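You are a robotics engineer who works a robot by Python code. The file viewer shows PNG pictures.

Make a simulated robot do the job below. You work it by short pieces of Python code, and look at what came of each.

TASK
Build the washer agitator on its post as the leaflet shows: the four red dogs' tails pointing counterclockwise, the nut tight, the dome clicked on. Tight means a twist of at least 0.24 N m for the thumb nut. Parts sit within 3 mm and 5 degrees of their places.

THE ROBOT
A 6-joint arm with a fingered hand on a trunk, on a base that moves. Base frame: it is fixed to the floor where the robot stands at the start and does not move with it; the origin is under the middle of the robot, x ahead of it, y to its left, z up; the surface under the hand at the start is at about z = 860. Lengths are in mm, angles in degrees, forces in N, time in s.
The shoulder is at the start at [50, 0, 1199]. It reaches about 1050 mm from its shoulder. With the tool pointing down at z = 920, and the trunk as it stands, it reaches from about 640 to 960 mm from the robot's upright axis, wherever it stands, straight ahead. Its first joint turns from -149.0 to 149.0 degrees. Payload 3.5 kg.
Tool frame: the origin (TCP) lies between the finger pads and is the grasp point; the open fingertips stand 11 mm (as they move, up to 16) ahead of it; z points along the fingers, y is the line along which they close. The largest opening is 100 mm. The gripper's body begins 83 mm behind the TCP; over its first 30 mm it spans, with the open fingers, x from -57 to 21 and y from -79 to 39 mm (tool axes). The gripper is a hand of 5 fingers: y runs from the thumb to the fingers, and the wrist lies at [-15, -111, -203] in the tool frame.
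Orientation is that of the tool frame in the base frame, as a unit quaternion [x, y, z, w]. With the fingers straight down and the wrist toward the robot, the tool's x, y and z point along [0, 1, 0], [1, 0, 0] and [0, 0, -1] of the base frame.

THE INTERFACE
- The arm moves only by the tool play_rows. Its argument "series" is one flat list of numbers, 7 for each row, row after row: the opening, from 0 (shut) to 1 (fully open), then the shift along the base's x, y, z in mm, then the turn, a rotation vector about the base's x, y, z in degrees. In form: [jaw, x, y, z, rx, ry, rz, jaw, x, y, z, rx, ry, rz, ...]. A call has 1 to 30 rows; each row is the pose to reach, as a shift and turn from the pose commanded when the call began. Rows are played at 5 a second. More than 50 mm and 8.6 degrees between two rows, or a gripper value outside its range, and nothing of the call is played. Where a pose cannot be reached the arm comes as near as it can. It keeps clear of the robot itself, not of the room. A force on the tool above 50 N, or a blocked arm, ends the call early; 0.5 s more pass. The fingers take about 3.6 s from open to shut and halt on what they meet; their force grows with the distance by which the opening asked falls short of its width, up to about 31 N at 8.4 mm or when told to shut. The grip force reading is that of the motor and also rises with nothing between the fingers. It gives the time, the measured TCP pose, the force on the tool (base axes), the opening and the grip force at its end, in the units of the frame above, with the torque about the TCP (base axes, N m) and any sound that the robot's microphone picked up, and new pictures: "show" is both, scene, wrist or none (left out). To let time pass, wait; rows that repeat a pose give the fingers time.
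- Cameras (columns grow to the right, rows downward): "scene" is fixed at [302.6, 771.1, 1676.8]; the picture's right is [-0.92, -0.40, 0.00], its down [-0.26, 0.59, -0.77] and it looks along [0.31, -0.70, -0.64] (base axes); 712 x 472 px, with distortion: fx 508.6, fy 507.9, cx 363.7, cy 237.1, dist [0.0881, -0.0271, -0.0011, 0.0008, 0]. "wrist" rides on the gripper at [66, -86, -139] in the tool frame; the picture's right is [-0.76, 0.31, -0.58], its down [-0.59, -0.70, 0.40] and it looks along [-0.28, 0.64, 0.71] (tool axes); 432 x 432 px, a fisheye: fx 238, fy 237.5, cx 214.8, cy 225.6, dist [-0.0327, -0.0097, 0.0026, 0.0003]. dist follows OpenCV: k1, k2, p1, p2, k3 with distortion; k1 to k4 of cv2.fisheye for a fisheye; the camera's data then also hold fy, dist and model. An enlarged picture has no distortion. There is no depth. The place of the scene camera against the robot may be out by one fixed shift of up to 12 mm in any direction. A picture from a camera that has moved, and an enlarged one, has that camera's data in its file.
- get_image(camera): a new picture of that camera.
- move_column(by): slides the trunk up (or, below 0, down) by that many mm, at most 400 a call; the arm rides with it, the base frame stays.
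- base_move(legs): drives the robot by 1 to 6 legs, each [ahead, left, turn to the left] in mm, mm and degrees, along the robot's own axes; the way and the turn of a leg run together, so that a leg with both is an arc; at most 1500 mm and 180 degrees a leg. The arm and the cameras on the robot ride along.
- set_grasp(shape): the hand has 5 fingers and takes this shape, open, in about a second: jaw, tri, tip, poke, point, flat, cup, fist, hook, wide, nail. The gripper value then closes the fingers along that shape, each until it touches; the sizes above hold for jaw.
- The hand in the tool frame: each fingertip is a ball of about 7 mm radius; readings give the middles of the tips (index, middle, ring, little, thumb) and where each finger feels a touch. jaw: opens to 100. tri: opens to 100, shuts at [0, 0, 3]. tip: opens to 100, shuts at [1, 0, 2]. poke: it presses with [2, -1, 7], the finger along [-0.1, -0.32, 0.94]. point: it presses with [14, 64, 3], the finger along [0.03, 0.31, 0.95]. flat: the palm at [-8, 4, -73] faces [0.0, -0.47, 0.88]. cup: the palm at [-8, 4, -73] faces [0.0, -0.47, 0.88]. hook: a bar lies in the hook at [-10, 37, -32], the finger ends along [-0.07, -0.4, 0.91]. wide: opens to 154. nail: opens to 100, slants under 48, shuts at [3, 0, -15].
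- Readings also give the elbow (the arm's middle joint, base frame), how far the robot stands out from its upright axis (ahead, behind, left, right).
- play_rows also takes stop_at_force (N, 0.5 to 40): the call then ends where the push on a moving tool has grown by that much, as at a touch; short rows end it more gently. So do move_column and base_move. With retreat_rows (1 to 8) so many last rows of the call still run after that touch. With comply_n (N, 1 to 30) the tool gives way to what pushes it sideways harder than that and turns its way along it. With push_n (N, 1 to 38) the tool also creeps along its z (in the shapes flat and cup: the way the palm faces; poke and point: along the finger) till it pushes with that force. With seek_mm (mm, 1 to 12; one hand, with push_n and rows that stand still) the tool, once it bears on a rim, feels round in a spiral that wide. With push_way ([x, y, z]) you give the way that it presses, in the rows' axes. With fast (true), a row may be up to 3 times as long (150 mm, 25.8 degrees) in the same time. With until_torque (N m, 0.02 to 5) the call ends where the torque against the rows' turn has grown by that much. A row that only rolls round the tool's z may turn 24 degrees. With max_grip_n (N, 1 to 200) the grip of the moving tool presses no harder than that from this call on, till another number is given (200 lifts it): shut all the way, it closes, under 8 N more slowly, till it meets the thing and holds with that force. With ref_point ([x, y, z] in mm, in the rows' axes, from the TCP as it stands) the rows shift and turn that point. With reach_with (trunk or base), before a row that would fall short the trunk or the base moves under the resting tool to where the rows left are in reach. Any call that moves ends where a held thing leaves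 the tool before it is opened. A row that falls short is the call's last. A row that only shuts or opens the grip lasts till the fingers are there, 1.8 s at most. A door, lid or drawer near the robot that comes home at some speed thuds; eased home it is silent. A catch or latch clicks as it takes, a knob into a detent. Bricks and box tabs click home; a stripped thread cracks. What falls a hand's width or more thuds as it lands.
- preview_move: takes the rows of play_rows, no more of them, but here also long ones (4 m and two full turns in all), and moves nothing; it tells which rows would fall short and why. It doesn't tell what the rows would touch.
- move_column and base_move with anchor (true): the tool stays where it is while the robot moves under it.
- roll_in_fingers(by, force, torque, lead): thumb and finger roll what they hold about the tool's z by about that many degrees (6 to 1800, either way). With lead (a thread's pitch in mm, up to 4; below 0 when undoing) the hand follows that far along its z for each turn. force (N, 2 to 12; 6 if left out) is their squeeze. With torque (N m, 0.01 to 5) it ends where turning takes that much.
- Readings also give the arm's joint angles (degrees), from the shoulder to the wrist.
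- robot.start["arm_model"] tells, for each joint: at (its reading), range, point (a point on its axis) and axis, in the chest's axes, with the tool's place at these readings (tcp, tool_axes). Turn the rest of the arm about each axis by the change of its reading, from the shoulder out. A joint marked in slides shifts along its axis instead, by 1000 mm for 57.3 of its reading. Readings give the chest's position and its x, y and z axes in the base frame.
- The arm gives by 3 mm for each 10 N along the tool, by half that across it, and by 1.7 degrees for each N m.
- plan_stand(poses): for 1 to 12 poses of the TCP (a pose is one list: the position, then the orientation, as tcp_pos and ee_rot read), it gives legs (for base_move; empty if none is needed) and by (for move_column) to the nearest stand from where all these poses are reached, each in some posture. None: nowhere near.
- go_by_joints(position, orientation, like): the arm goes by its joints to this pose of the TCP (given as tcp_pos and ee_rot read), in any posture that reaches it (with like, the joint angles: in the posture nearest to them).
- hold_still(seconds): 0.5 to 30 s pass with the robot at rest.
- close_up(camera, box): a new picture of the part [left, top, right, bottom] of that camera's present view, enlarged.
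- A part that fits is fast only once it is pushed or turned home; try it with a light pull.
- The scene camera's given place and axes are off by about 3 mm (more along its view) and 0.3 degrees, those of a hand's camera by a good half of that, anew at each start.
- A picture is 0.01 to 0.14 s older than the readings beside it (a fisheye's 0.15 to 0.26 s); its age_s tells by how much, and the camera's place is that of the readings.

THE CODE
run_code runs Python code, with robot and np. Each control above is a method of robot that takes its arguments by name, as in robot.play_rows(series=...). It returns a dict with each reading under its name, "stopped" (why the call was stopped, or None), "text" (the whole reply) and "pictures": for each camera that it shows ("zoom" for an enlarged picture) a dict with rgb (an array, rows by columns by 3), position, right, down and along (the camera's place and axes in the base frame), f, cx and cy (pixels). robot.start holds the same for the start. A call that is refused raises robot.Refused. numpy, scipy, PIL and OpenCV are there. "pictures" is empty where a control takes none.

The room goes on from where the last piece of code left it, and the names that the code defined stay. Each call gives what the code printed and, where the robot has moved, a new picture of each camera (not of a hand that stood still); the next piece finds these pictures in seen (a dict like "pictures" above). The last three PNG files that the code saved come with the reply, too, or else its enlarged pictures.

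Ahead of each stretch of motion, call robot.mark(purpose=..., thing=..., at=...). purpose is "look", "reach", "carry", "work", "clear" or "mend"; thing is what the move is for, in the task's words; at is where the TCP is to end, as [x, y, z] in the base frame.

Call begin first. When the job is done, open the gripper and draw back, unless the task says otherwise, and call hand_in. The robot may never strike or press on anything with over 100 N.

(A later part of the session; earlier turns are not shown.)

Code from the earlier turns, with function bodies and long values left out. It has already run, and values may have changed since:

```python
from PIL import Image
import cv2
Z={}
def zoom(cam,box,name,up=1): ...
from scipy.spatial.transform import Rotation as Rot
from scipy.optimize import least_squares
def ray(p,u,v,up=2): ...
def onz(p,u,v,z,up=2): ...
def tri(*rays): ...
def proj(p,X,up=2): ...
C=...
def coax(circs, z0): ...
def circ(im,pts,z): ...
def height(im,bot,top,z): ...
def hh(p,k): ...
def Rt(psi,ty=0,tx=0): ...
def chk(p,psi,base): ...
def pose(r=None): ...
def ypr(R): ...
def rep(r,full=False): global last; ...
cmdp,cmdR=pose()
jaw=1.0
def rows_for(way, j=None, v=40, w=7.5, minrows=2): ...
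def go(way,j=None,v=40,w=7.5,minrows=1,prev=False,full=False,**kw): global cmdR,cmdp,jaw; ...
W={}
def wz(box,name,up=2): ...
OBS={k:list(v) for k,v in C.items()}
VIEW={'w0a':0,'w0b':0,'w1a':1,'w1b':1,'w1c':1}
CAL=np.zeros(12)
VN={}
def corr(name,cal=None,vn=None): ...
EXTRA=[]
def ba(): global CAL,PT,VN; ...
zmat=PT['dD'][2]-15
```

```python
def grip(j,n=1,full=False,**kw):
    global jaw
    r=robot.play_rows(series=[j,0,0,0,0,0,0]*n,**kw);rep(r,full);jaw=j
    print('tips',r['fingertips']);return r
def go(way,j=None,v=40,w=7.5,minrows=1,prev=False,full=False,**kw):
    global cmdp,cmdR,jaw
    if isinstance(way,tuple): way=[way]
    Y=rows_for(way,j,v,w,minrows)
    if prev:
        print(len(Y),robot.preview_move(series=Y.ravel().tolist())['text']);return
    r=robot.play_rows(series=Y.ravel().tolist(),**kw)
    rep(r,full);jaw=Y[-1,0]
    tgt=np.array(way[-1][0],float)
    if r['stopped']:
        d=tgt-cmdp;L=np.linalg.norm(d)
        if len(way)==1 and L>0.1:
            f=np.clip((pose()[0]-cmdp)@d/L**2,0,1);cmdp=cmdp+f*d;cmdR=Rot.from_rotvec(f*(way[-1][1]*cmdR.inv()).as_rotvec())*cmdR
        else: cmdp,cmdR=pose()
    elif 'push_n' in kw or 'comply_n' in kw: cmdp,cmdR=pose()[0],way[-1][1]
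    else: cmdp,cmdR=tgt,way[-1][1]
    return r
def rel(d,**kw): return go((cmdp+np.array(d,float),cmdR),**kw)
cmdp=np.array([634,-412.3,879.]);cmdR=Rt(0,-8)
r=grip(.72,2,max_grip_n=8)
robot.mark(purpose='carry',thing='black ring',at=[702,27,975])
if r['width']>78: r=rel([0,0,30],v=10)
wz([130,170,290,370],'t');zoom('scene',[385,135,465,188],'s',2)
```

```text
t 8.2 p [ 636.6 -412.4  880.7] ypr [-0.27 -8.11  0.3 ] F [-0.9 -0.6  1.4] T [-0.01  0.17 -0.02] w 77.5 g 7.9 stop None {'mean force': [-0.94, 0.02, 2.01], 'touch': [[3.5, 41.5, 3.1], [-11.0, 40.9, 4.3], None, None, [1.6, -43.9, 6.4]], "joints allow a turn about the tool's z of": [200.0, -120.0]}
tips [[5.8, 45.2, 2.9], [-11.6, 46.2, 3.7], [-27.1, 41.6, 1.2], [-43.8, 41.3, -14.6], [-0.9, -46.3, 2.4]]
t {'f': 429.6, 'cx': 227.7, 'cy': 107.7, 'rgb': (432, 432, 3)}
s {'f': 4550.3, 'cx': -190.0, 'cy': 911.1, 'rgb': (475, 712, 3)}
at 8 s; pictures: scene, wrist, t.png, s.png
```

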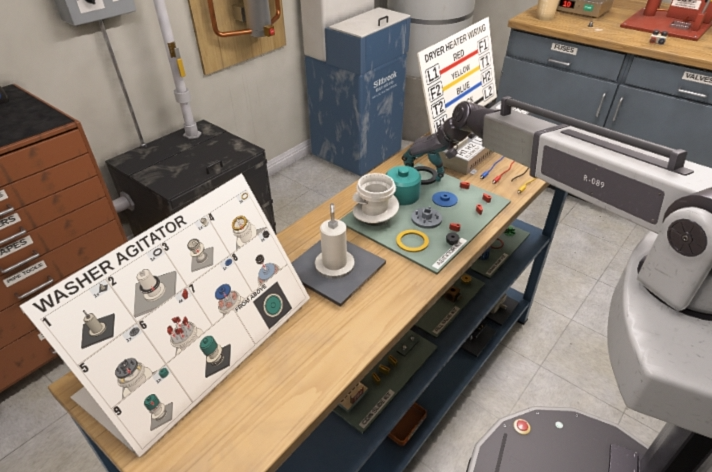

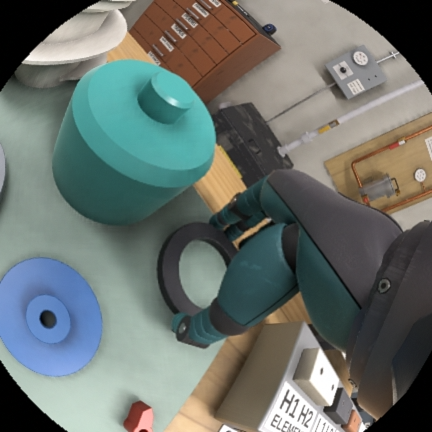

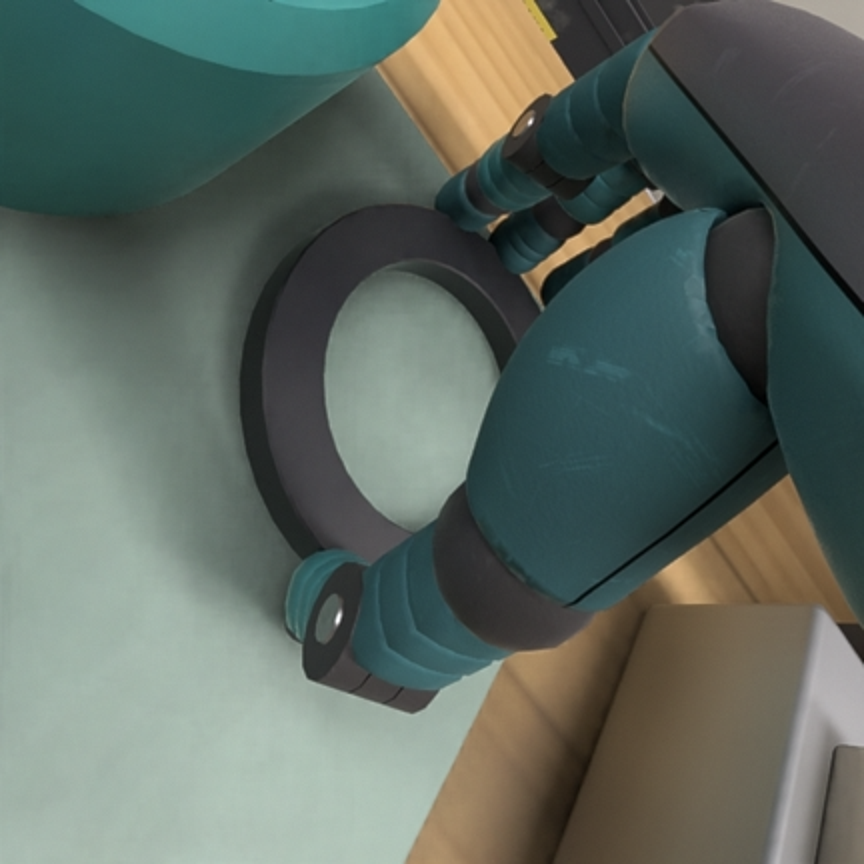

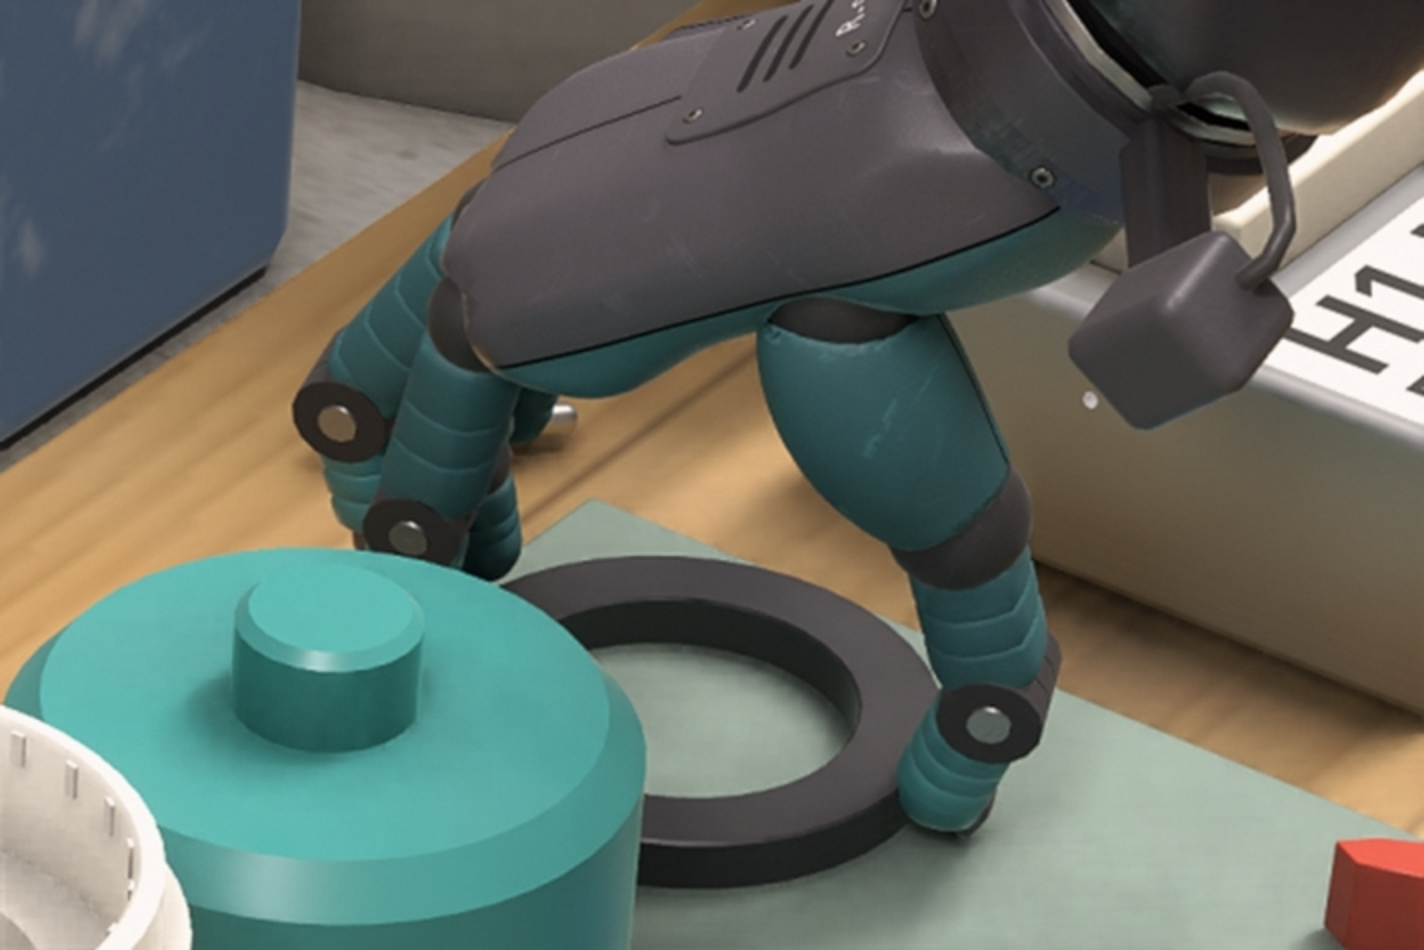

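```python
r=rel([0,0,60],v=15)
wz([130,170,290,370],'t');zoom('scene',[385,125,465,178],'s',2)
```

```text
t 9.9 p [ 634.8 -412.3  939.5] ypr [-0.24 -8.11 -0.02] F [-1.1  0.5 -0.6] T [ 0.01 -0.03  0.01] w 72.8 g 4.8 stop None {'touch': [[3.7, 41.0, 2.3], [-11.5, 41.7, 4.4], None, None, [-1.0, -39.7, 3.3]], "joints allow a turn about the tool's z of": [180.0, -120.0]}
t {'f': 429.6, 'cx': 227.7, 'cy': 107.7, 'rgb': (432, 432, 3)}
s {'f': 4550.3, 'cx': -189.3, 'cy': 1000.1, 'rgb': (475, 712, 3)}
at 10 s; pictures: scene, wrist, t.png, s.png
```

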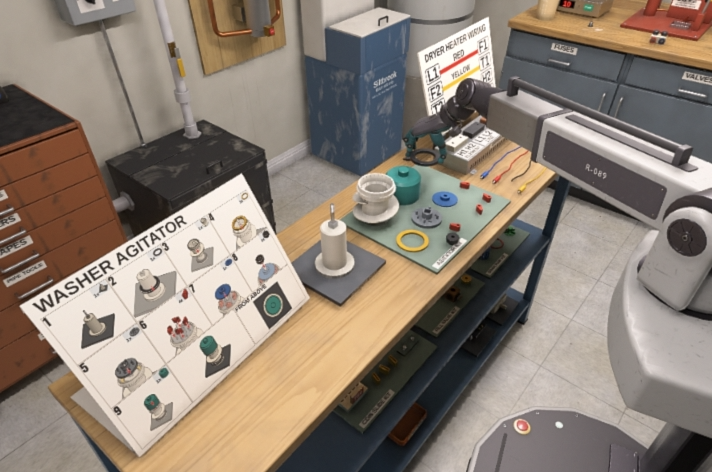

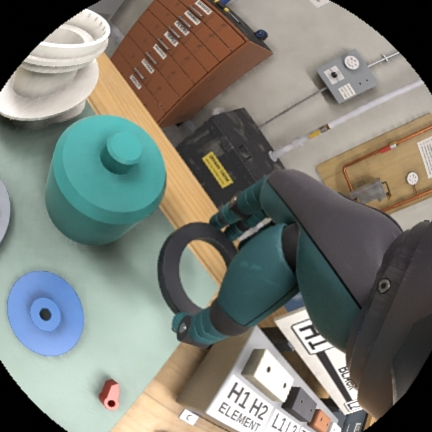

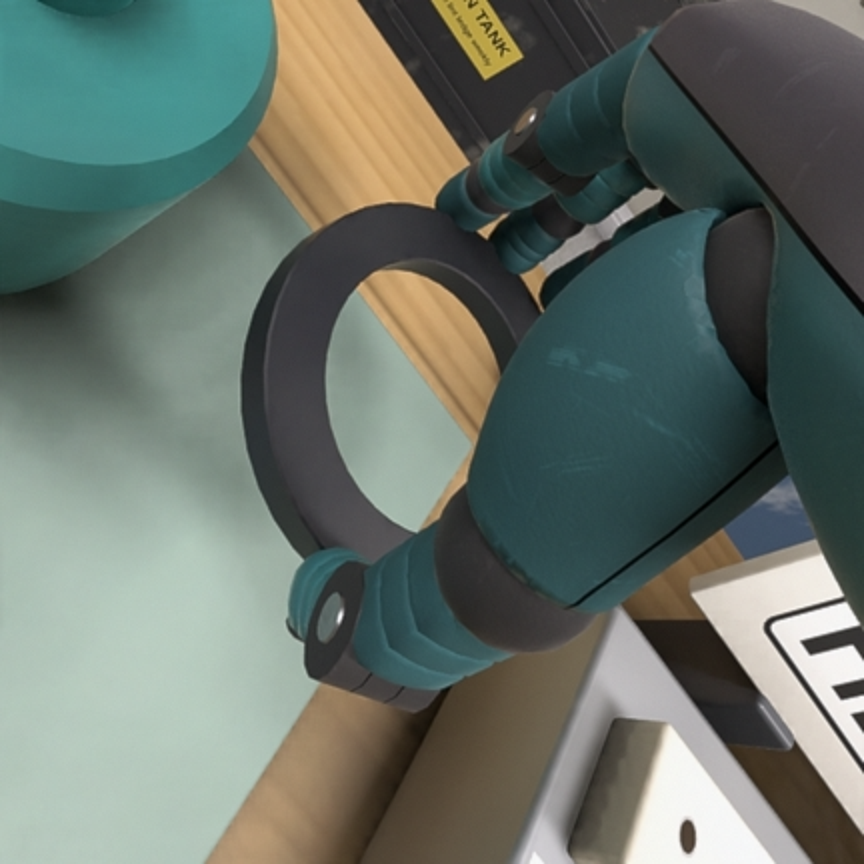

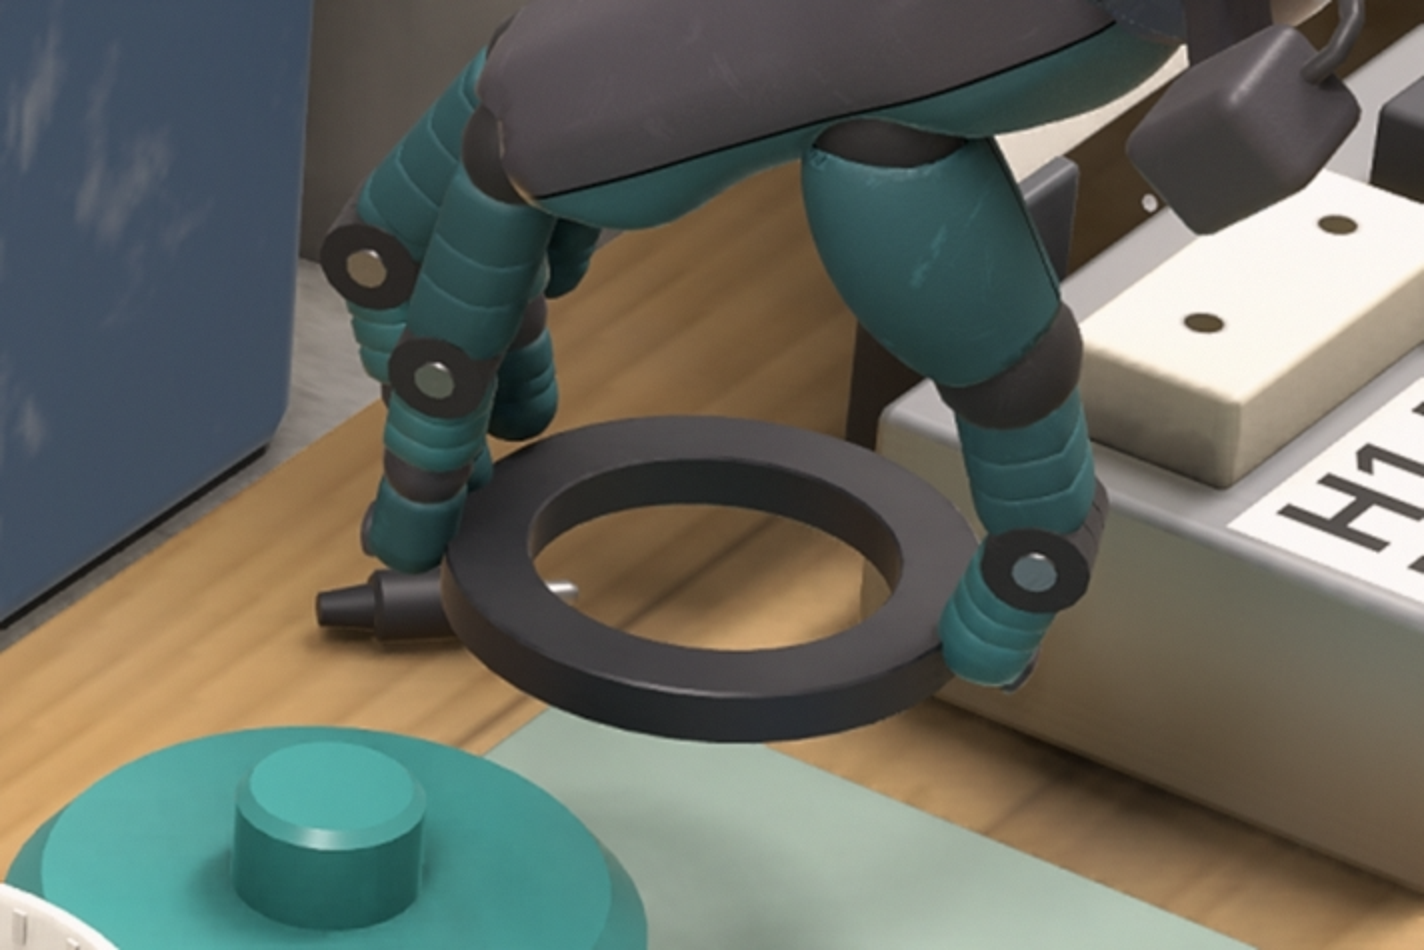

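```python
from scipy.ndimage import map_coordinates,gaussian_filter
def cpts(c,r,n=120,nrm=None,a0=0,a1=360):
    a=np.radians(np.linspace(a0,a1,n,endpoint=False));P=np.c_[np.cos(a),np.sin(a),0*a]*r
    if nrm is not None: P=Rot.from_rotvec([nrm[0],nrm[1],0],degrees=True).apply(P)
    return P+np.array(c)
def over(name,items,out='o',cam=None,up=2):
    p=cam or corr(name);im=cv2.resize(np.ascontiguousarray(p['rgb']),None,fx=up,fy=up,interpolation=cv2.INTER_CUBIC)
    cols=[(255,0,255),(0,255,0),(0,120,255),(255,128,0)]
    for i,P in enumerate(items):
        for q in proj(p,P,up):
            if abs(q).max()<5000: cv2.circle(im,(int(round(q[0]*16)),int(round(q[1]*16))),20,cols[i%4],-1,cv2.LINE_AA,4)
    Image.fromarray(im).save(out+'.png')
for z in (930,933,936):
    print(z,circ(corr('s'),[(528,545),(700,457),(904,560),(725,650),(600,627),(830,636)],z),circ(corr('t'),[(325,380),(405,258),(350,295),(360,490),(480,296)],z))
cs=corr('stud0');cp=corr('post0')
zf=PT['plate'][2]+9.3
print('flange',zf,circ(cp,[(460,670),(856,665),(660,806),(520,767),(800,762)],zf))
for z in (980,985,990): print(z,circ(cs,[(431,640),(995,630),(710,816),(520,772),(900,768)],z),circ(cs,[(460,620),(710,772),(720,457),(550,735),(560,492)],z+3))
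for z in (1040,1045): print(onz(cs,690.5,124.5,z))
```

```text
930 [ 640.65 -422.14   58.52    0.26] [ 641.57 -418.97   58.64    0.51]
933 [ 639.25 -417.27   58.28    0.25] [ 639.6  -416.99   57.38    0.5 ]
936 [ 637.86 -412.4    58.04    0.25] [ 637.64 -415.02   56.13    0.49]
flange 880.1494665741134 [702.93  22.45  90.45   0.42]
980 [703.26  21.73  56.49   0.1 ] [703.36  21.45  50.33   0.2 ]
985 [700.31  27.21  56.08   0.1 ] [700.4   26.96  49.96   0.2 ]
990 [697.36  32.7   55.67   0.1 ] [697.44  32.48  49.59   0.2 ]
[ 705.34   17.62 1040.  ]
[ 702.1    23.66 1045.  ]
at 10 s; pictures: none, as the robot has not moved
```

```python
R=Rt(0,-8)
robot.mark(purpose='carry',thing='black ring',at=[698,27,975])
r=go([([640,-385,1030],R),([690,-70,1088],R),([697.6,27.3,1085],R),([697.6,27.3,1006],R)],v=32)
wz([130,170,290,370],'t');zoom('scene',[295,190,375,243],'s',2)
```

```text
t 14.9 p [ 699.2   26.3 1006. ] ypr [-0.24 -8.11 -0.02] F [ 0.5 -0.3 -0.3] T [ 0.02 -0.02  0.01] w 75.9 g 7.9 stop None {'touch': [[3.7, 39.7, 3.1], [-10.9, 41.1, 5.3], None, None, [-0.5, -39.8, 4.0]], "joints allow a turn about the tool's z of": [120.0, -130.0]}
t {'f': 429.6, 'cx': 227.7, 'cy': 107.7, 'rgb': (432, 432, 3)}
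s {'f': 4532.2, 'cx': 611.3, 'cy': 421.1, 'rgb': (475, 712, 3)}
at 15 s; pictures: scene, wrist, t.png, s.png
```

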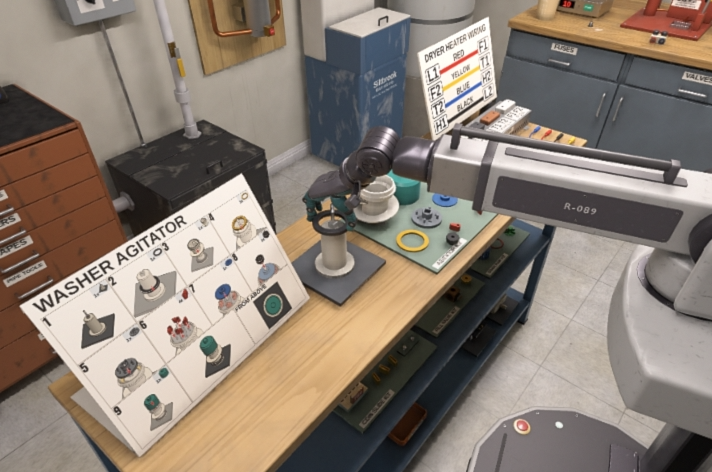

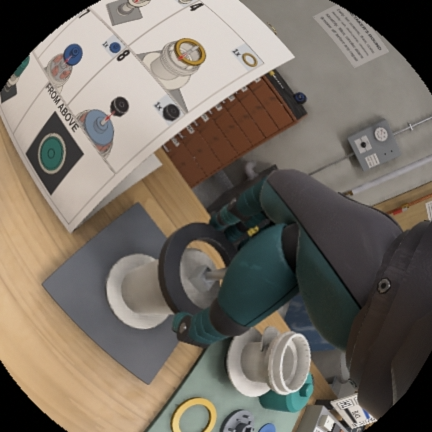

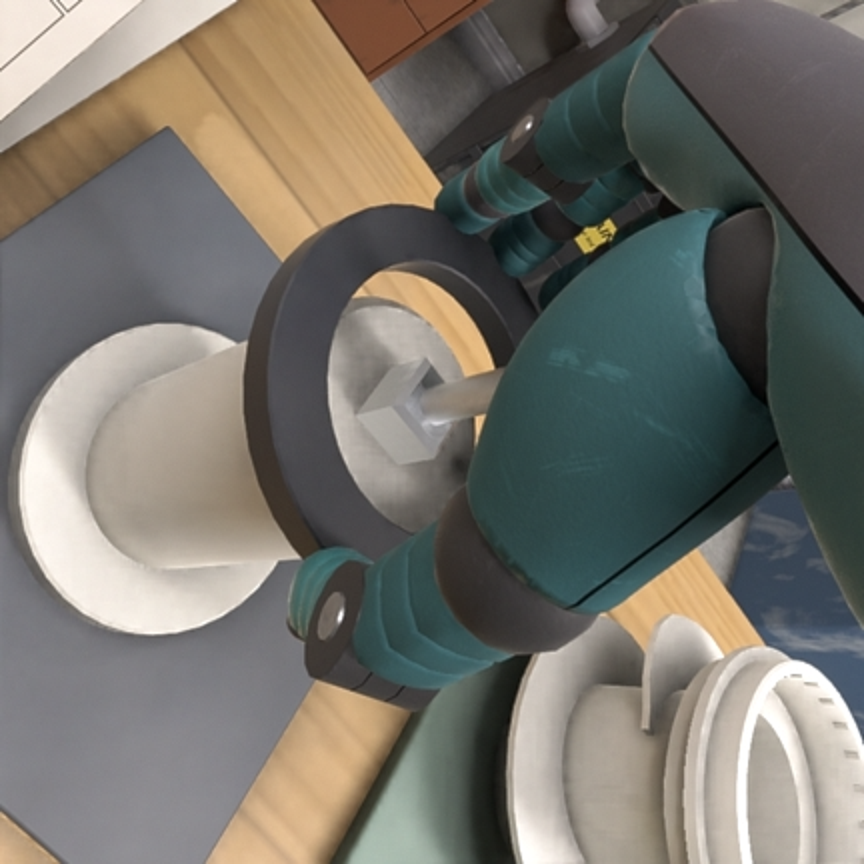

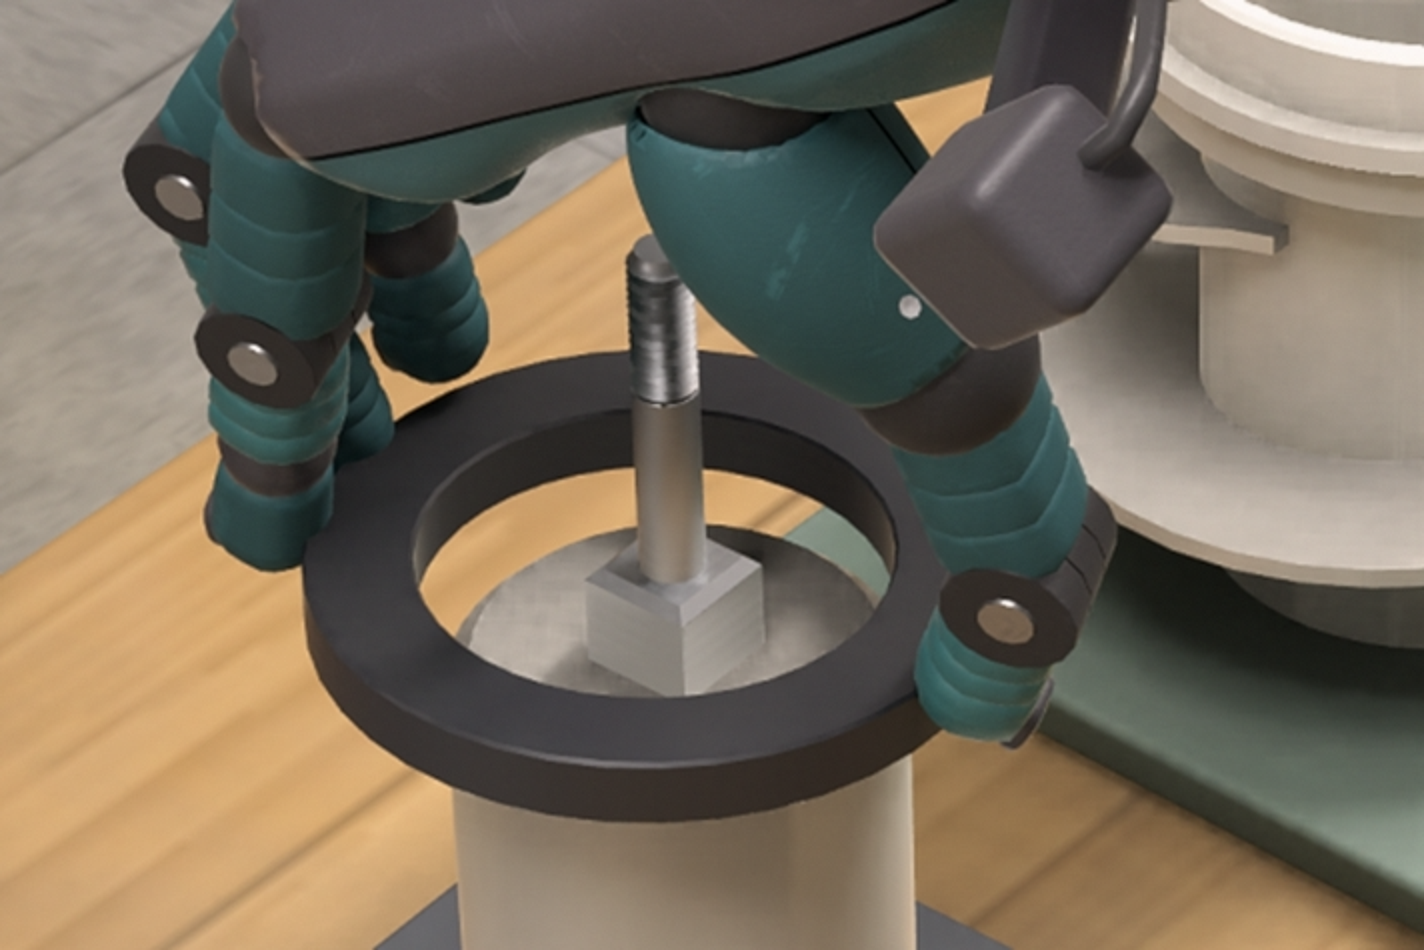

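```python
def keep(n,view,src='t'):
    Z[n]=Z[src];W[n]=W[src];VIEW[n]=view
keep('w3a',3);Z['s3']=Z['s']
wz([170,235,245,310],'w3b');wz([135,350,215,430],'w3c');wz([215,320,325,430],'w3d')
for n in('w3b','w3c','w3d'):VIEW[n]=3
for n in('w2a','w2b','w2c'):VIEW[n]=2
```

```text
w3b {'f': 1275.8, 'cx': 258.2, 'cy': -50.6, 'rgb': (432, 432, 3)}
w3c {'f': 583.0, 'cx': 366.0, 'cy': -341.1, 'rgb': (432, 432, 3)}
w3d {'f': 428.1, 'cx': 50.7, 'cy': -180.9, 'rgb': (432, 432, 3)}
at 15 s; pictures: w3b.png, w3c.png, w3d.png
```

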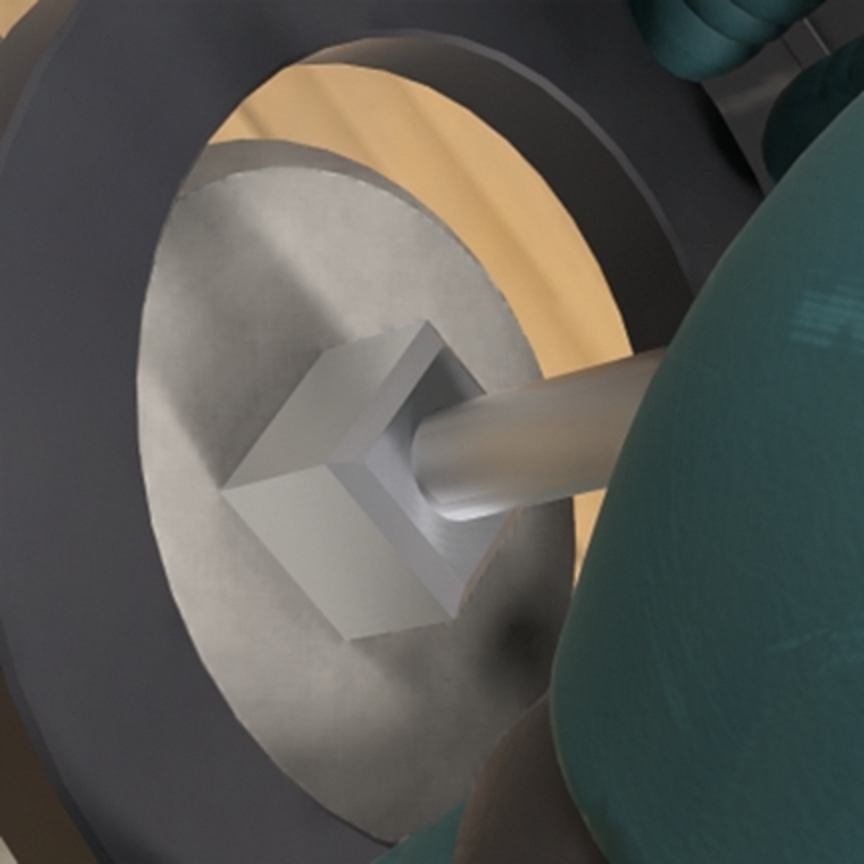

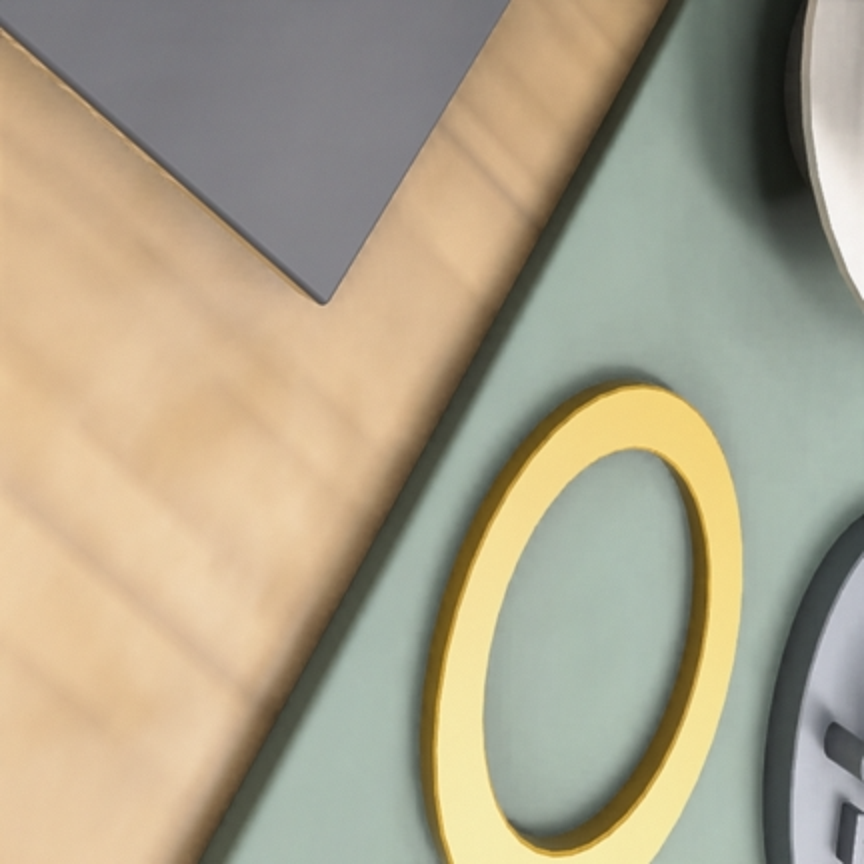

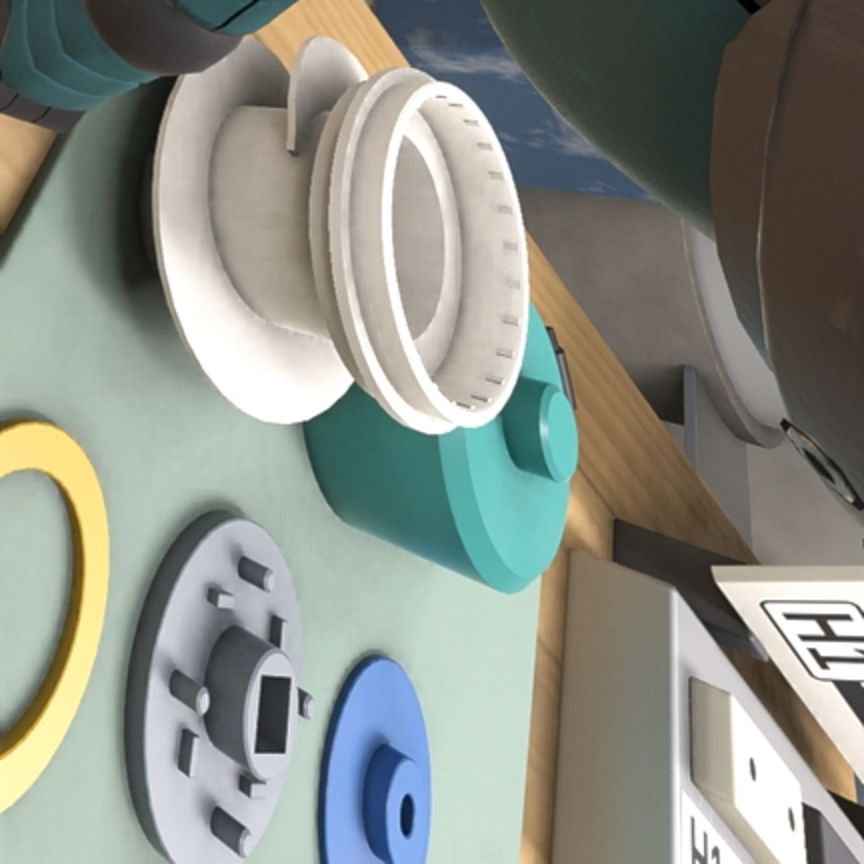

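```python
OBS['sq0b']=[('stud0',722,677),('w3b',221,489)]
OBS['sq0']=[('stud0',718,583),('w3b',329,464)]
OBS['sq1']=[('stud0',601,527),('w3b',428,319)]
OBS['sq2']=[('stud0',815,510),('w3b',456,619)]
OBS['plate'].append(('w3c',325,303))
OBS['blue']+=[('w3d',407,815),('w2b',526,352)]
OBS['cam'].append(('w3d',274,715));OBS['dome'].append(('w3d',562,435))
def ba():
    global CAL,VN,PT
    ks=list(OBS);vs=sorted(set(VIEW.values()))
    X0=[tri(*[ray(corr(o[0]),o[1],o[2]) for o in OBS[k]])[0] for k in ks]
    sig=np.r_[[7]*3,[.25]*3,[1.5]*3,[.15]*3]
    names=set(o[0] for k in ks for o in OBS[k])
    def unp(x): return x[:12],{v:x[12+6*i:18+6*i] for i,v in enumerate(vs)},x[12+6*len(vs):].reshape(-1,3)
    def res(x,verb=False):
        cal,vn,X=unp(x);out=list(cal/sig)
        for v in vs: out+=list(vn[v]/np.r_[[.6]*3,[.12]*3])
        cams={n:corr(n,cal,vn) for n in names}
        for k,xx in zip(ks,X):
            es=[]
            for o in OBS[k]:
                e=proj(cams[o[0]],xx)[0]-o[1:3];out+=list(e/1.2);es.append(e.round(1).tolist())
            if verb: print(k,xx,es)
        for f in EXTRA: out+=list(np.atleast_1d(f(cal,vn,dict(zip(ks,X)))))
        return np.array(out)
    s=least_squares(res,np.r_[CAL,np.zeros(6*len(vs)),np.ravel(X0)])
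    CAL,VN,X=unp(s.x);PT=dict(zip(ks,X));res(s.x,True)
    sd=np.sqrt(np.diag(np.linalg.inv(s.jac.T@s.jac)))
    print('CAL',CAL,'\nsd',sd[:12],'pt sd',sd[-3:],'cost',s.cost,VN)
EXTRA=[lambda c,v,X:[(X[k][2]-X['dA'][2])/.2 for k in('dB','dC','dD')]]
ba()
def circ3(obs,x0,tilt=False,r=None):
    # obs: list of (cam,pts[,dz,r]); returns centre, diameter
    def res(x):
        n=Rot.from_rotvec([x[4],x[5],0],degrees=True).apply([0,0,1.]);out=[]
        for o in obs:
            cam=corr(o[0]) if isinstance(o[0],str) else o[0]
            c=x[:3]+(o[2]*n if len(o)>2 else 0);rr=o[3] if len(o)>3 else x[3]
            for u,v in o[1]:
                oo,d=ray(cam,u,v);q=oo+d*((c-oo)@n)/(d@n);out.append(np.linalg.norm(q-c)-rr)
        out+=list(x[4:]*(0.02 if tilt else 10))
        if r: out.append((x[3]-r)*10)
        return out
    s=least_squares(res,np.r_[x0,0,0]);x=s.x.copy();x[3]*=2
    return np.r_[x,np.std(s.fun)]
ro=[('s3',[(411,560),(655,408),(900,552),(660,697),(500,667),(820,661),(480,456),(820,445)]),('w3b',[(136,400),(200,157),(400,29),(540,76),(660,212),(210,675),(350,825)])]
print(circ3(ro,[703,22,1000,29]),circ3(ro,[703,22,1000,29],True),(PT['sq1']+PT['sq2'])/2)
print('flange',circ3([('post0',[(460,670),(856,665),(660,806),(520,767),(800,762)]),('w3a',[(20,480),(170,322),(145,633),(70,365),(240,600)])],[703,22,880,45]))
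print('auger',circ3([('auger0',[(515,184),(259,330),(773,330),(520,475),(330,430),(700,430)]),('w3d',[(440,81),(382,230),(472,427),(528,280)])],[693,-195,970,45]))
print('yellow',circ3([('yel0',[(190,465),(400,338),(616,480),(411,613)]),('w3c',[(640,448),(484,700),(550,849),(711,580)])],[570,-133,871,29]))
```

```text
blue [ 548.35 -333.29  880.93] [[-0.4, -0.1], [0.5, 0.8], [-0.6, 0.9], [0.3, 0.1], [-0.0, -0.1]]
dA [ 482.19 -221.74  883.02] [[0.0, 0.6], [0.7, 0.5]]
dB [ 454.88 -322.07  883.  ] [[0.0, -0.0], [-0.0, -0.1]]
dC [ 441.29 -372.23  882.91] [[0.1, -0.4], [-0.1, -0.8], [-0.0, 0.1]]
dD [ 509.25 -409.9   883.  ] [[0.2, 0.0], [-0.8, -0.4], [0.6, -0.2]]
dome [ 660.89 -306.79  949.22] [[1.1, 1.5], [0.4, -1.3], [0.9, -0.4], [0.5, -0.4]]
stud [ 700.16   22.49 1046.12] [[-0.0, -0.0], [-0.0, 0.0]]
nut [ 480.15 -167.96  887.61] [[0.0, 0.0], [0.1, -0.2]]
cam [ 565.39 -231.76  893.81] [[-0.3, -0.4], [-0.6, 0.9], [-0.6, 0.3]]
plate [599.96 -41.42 872.18] [[0.8, -0.1], [-0.6, 0.2], [0.1, -0.6]]
matc [ 674.71 -481.53  866.22] [[-0.5, -0.5], [-0.6, 0.6]]
sq0b [694.84  30.78 985.78] [[0.5, 0.3], [0.2, -0.3]]
sq0 [695.3   29.99 996.96] [[0.0, 0.0], [0.0, -0.0]]
sq1 [709.6   27.14 997.27] [[-0.0, -0.0], [-0.0, 0.0]]
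sq2 [692.14  15.07 996.43] [[-0.8, -0.5], [-0.4, 0.5]]
CAL [-5.03  1.26 -7.95 -0.02  0.19  0.28 -0.1   0.23 -0.18  0.01  0.09  0.09] 
sd [2.9  2.33 2.9  0.09 0.14 0.11 1.46 1.47 1.45 0.11 0.09 0.09] pt sd [1.76 1.86 2.08] cost 12.332295592406604 {0: array([ 0.1 ,  0.19,  0.  ,  0.01, -0.05,  0.07]), 1: array([-0.52, -0.68,  0.43,  0.02,  0.13, -0.13]), 2: array([ 0.39,  0.28, -0.02,  0.03, -0.04,  0.  ]), 3: array([ 0.07,  0.2 , -0.35,  0.  , -0.06, -0.01])}
[ 701.53   23.75 1002.2    56.96    0.01   -0.      0.44] [ 701.84   23.09 1001.57   57.96    2.02   -0.13    0.17] [700.87  21.1  996.85]
flange [700.13  22.39 882.82  89.17   0.    -0.01   0.39]
auger [ 687.47 -184.63  973.95   88.61   -0.01    0.      0.31]
yellow [ 568.3  -134.38  872.57   57.56   -0.     -0.      0.14]
at 15 s; pictures: none, as the robot has not moved
```

```python
R=Rt(0,-8)
r=go([([696.7,25.1,1001],R),([696.7,25.1,978],R)],v=4,stop_at_force=4)
zoom('scene',[295,205,375,258],'s',2)
```

```text
t 17.4 p [697.6  25.5 979.1] ypr [-0.24 -8.11 -0.02] F [-0.6  1.7  1.2] T [-0.02  0.01 -0.02] w 74.9 g 8.7 stop None {'touch': [[4.0, 39.3, 3.8], [-10.7, 40.2, 7.8], None, None, [-1.3, -39.8, 2.9]], "joints allow a turn about the tool's z of": [120.0, -130.0]}
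s {'f': 4532.2, 'cx': 611.3, 'cy': 287.2, 'rgb': (475, 712, 3)}
at 17 s; pictures: scene, wrist, s.png
```

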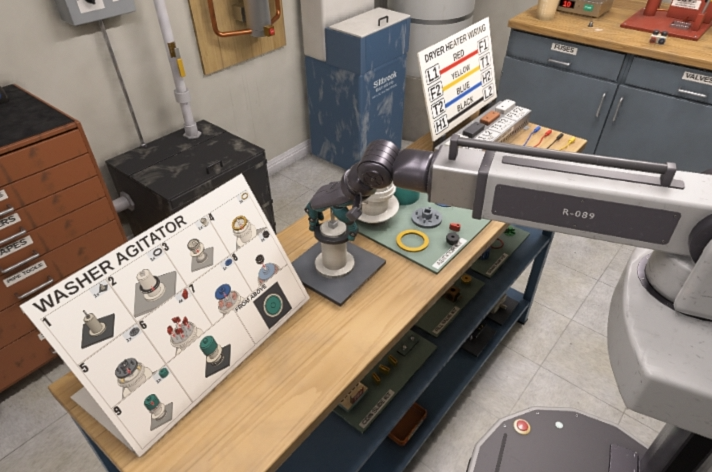

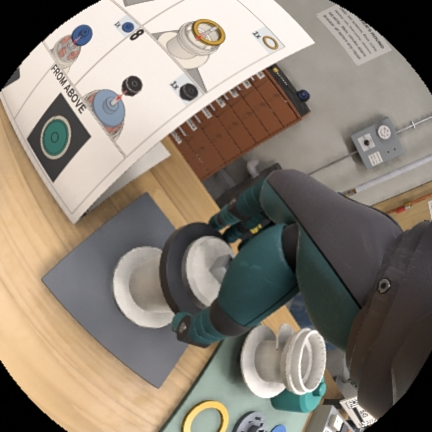

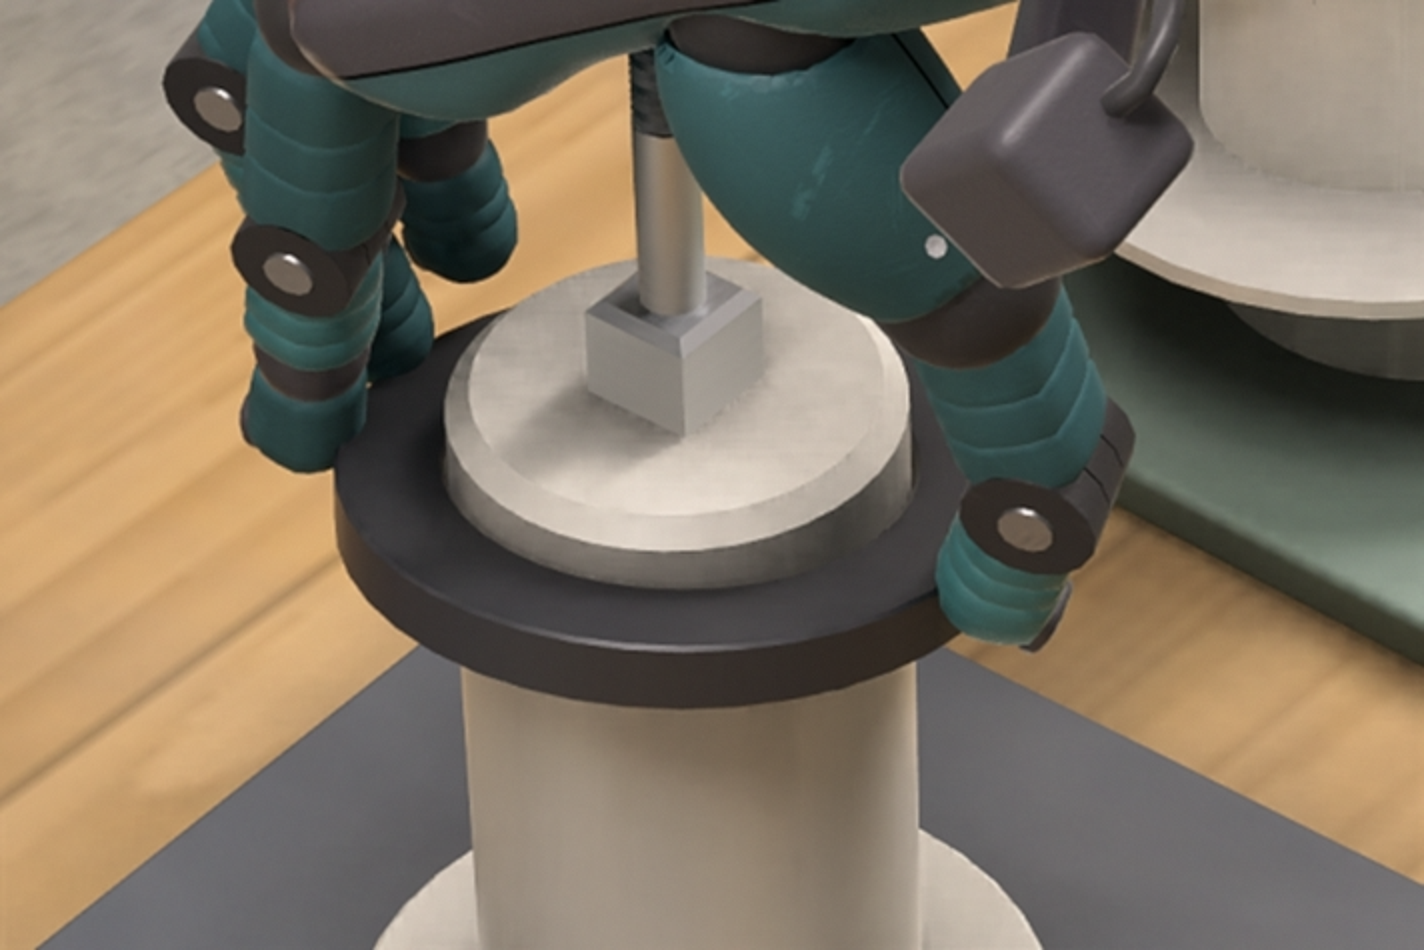

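```python
robot.mark(purpose='clear',thing='black ring',at=[697,25,978])
r=grip(1.0,1)
zoom('scene',[285,205,400,282],'s',2)
ao=[('auger0',[(515,184),(259,330),(773,330),(520,475),(330,430),(700,430)]),('w3d',[(440,81),(382,230),(472,427),(528,280)]),('w0b',[(480,505),(457,523),(613,584),(590,600)])]
a=circ3(ao,[693,-195,970,45]);print(a)
print(circ(corr('auger0'),[(515,938),(350,882),(680,855),(420,923),(610,918)],867.7))
over('w0b',[cpts(a[:3],a[3]/2)],'o1');over('auger0',[cpts(a[:3],a[3]/2),cpts([a[0],a[1],867.7],33)],'o2')
```

```text
t 18.8 p [698.   24.  977.9] ypr [-0.24 -8.11 -0.02] F [ 0.3  0.8 -0.2] T [ 0.03  0.02 -0.02] w 98.4 g 0.0 stop None {'mean force': [-0.32, 0.84, 0.39], "joints allow a turn about the tool's z of": [120.0, -130.0]}
tips [[7.3, 54.7, -0.4], [-11.2, 56.5, 4.3], [-27.7, 57.0, 0.4], [-42.8, 53.1, -20.0], [0.6, -58.2, 1.8]]
s {'f': 3133.8, 'cx': 486.2, 'cy': 197.8, 'rgb': (475, 712, 3)}
[ 686.63 -181.87  975.65   87.92   -0.01   -0.      0.4 ]
[ 686.24 -182.13   65.17    0.08]
at 19 s; pictures: scene, wrist, s.png, o1.png, o2.png
```

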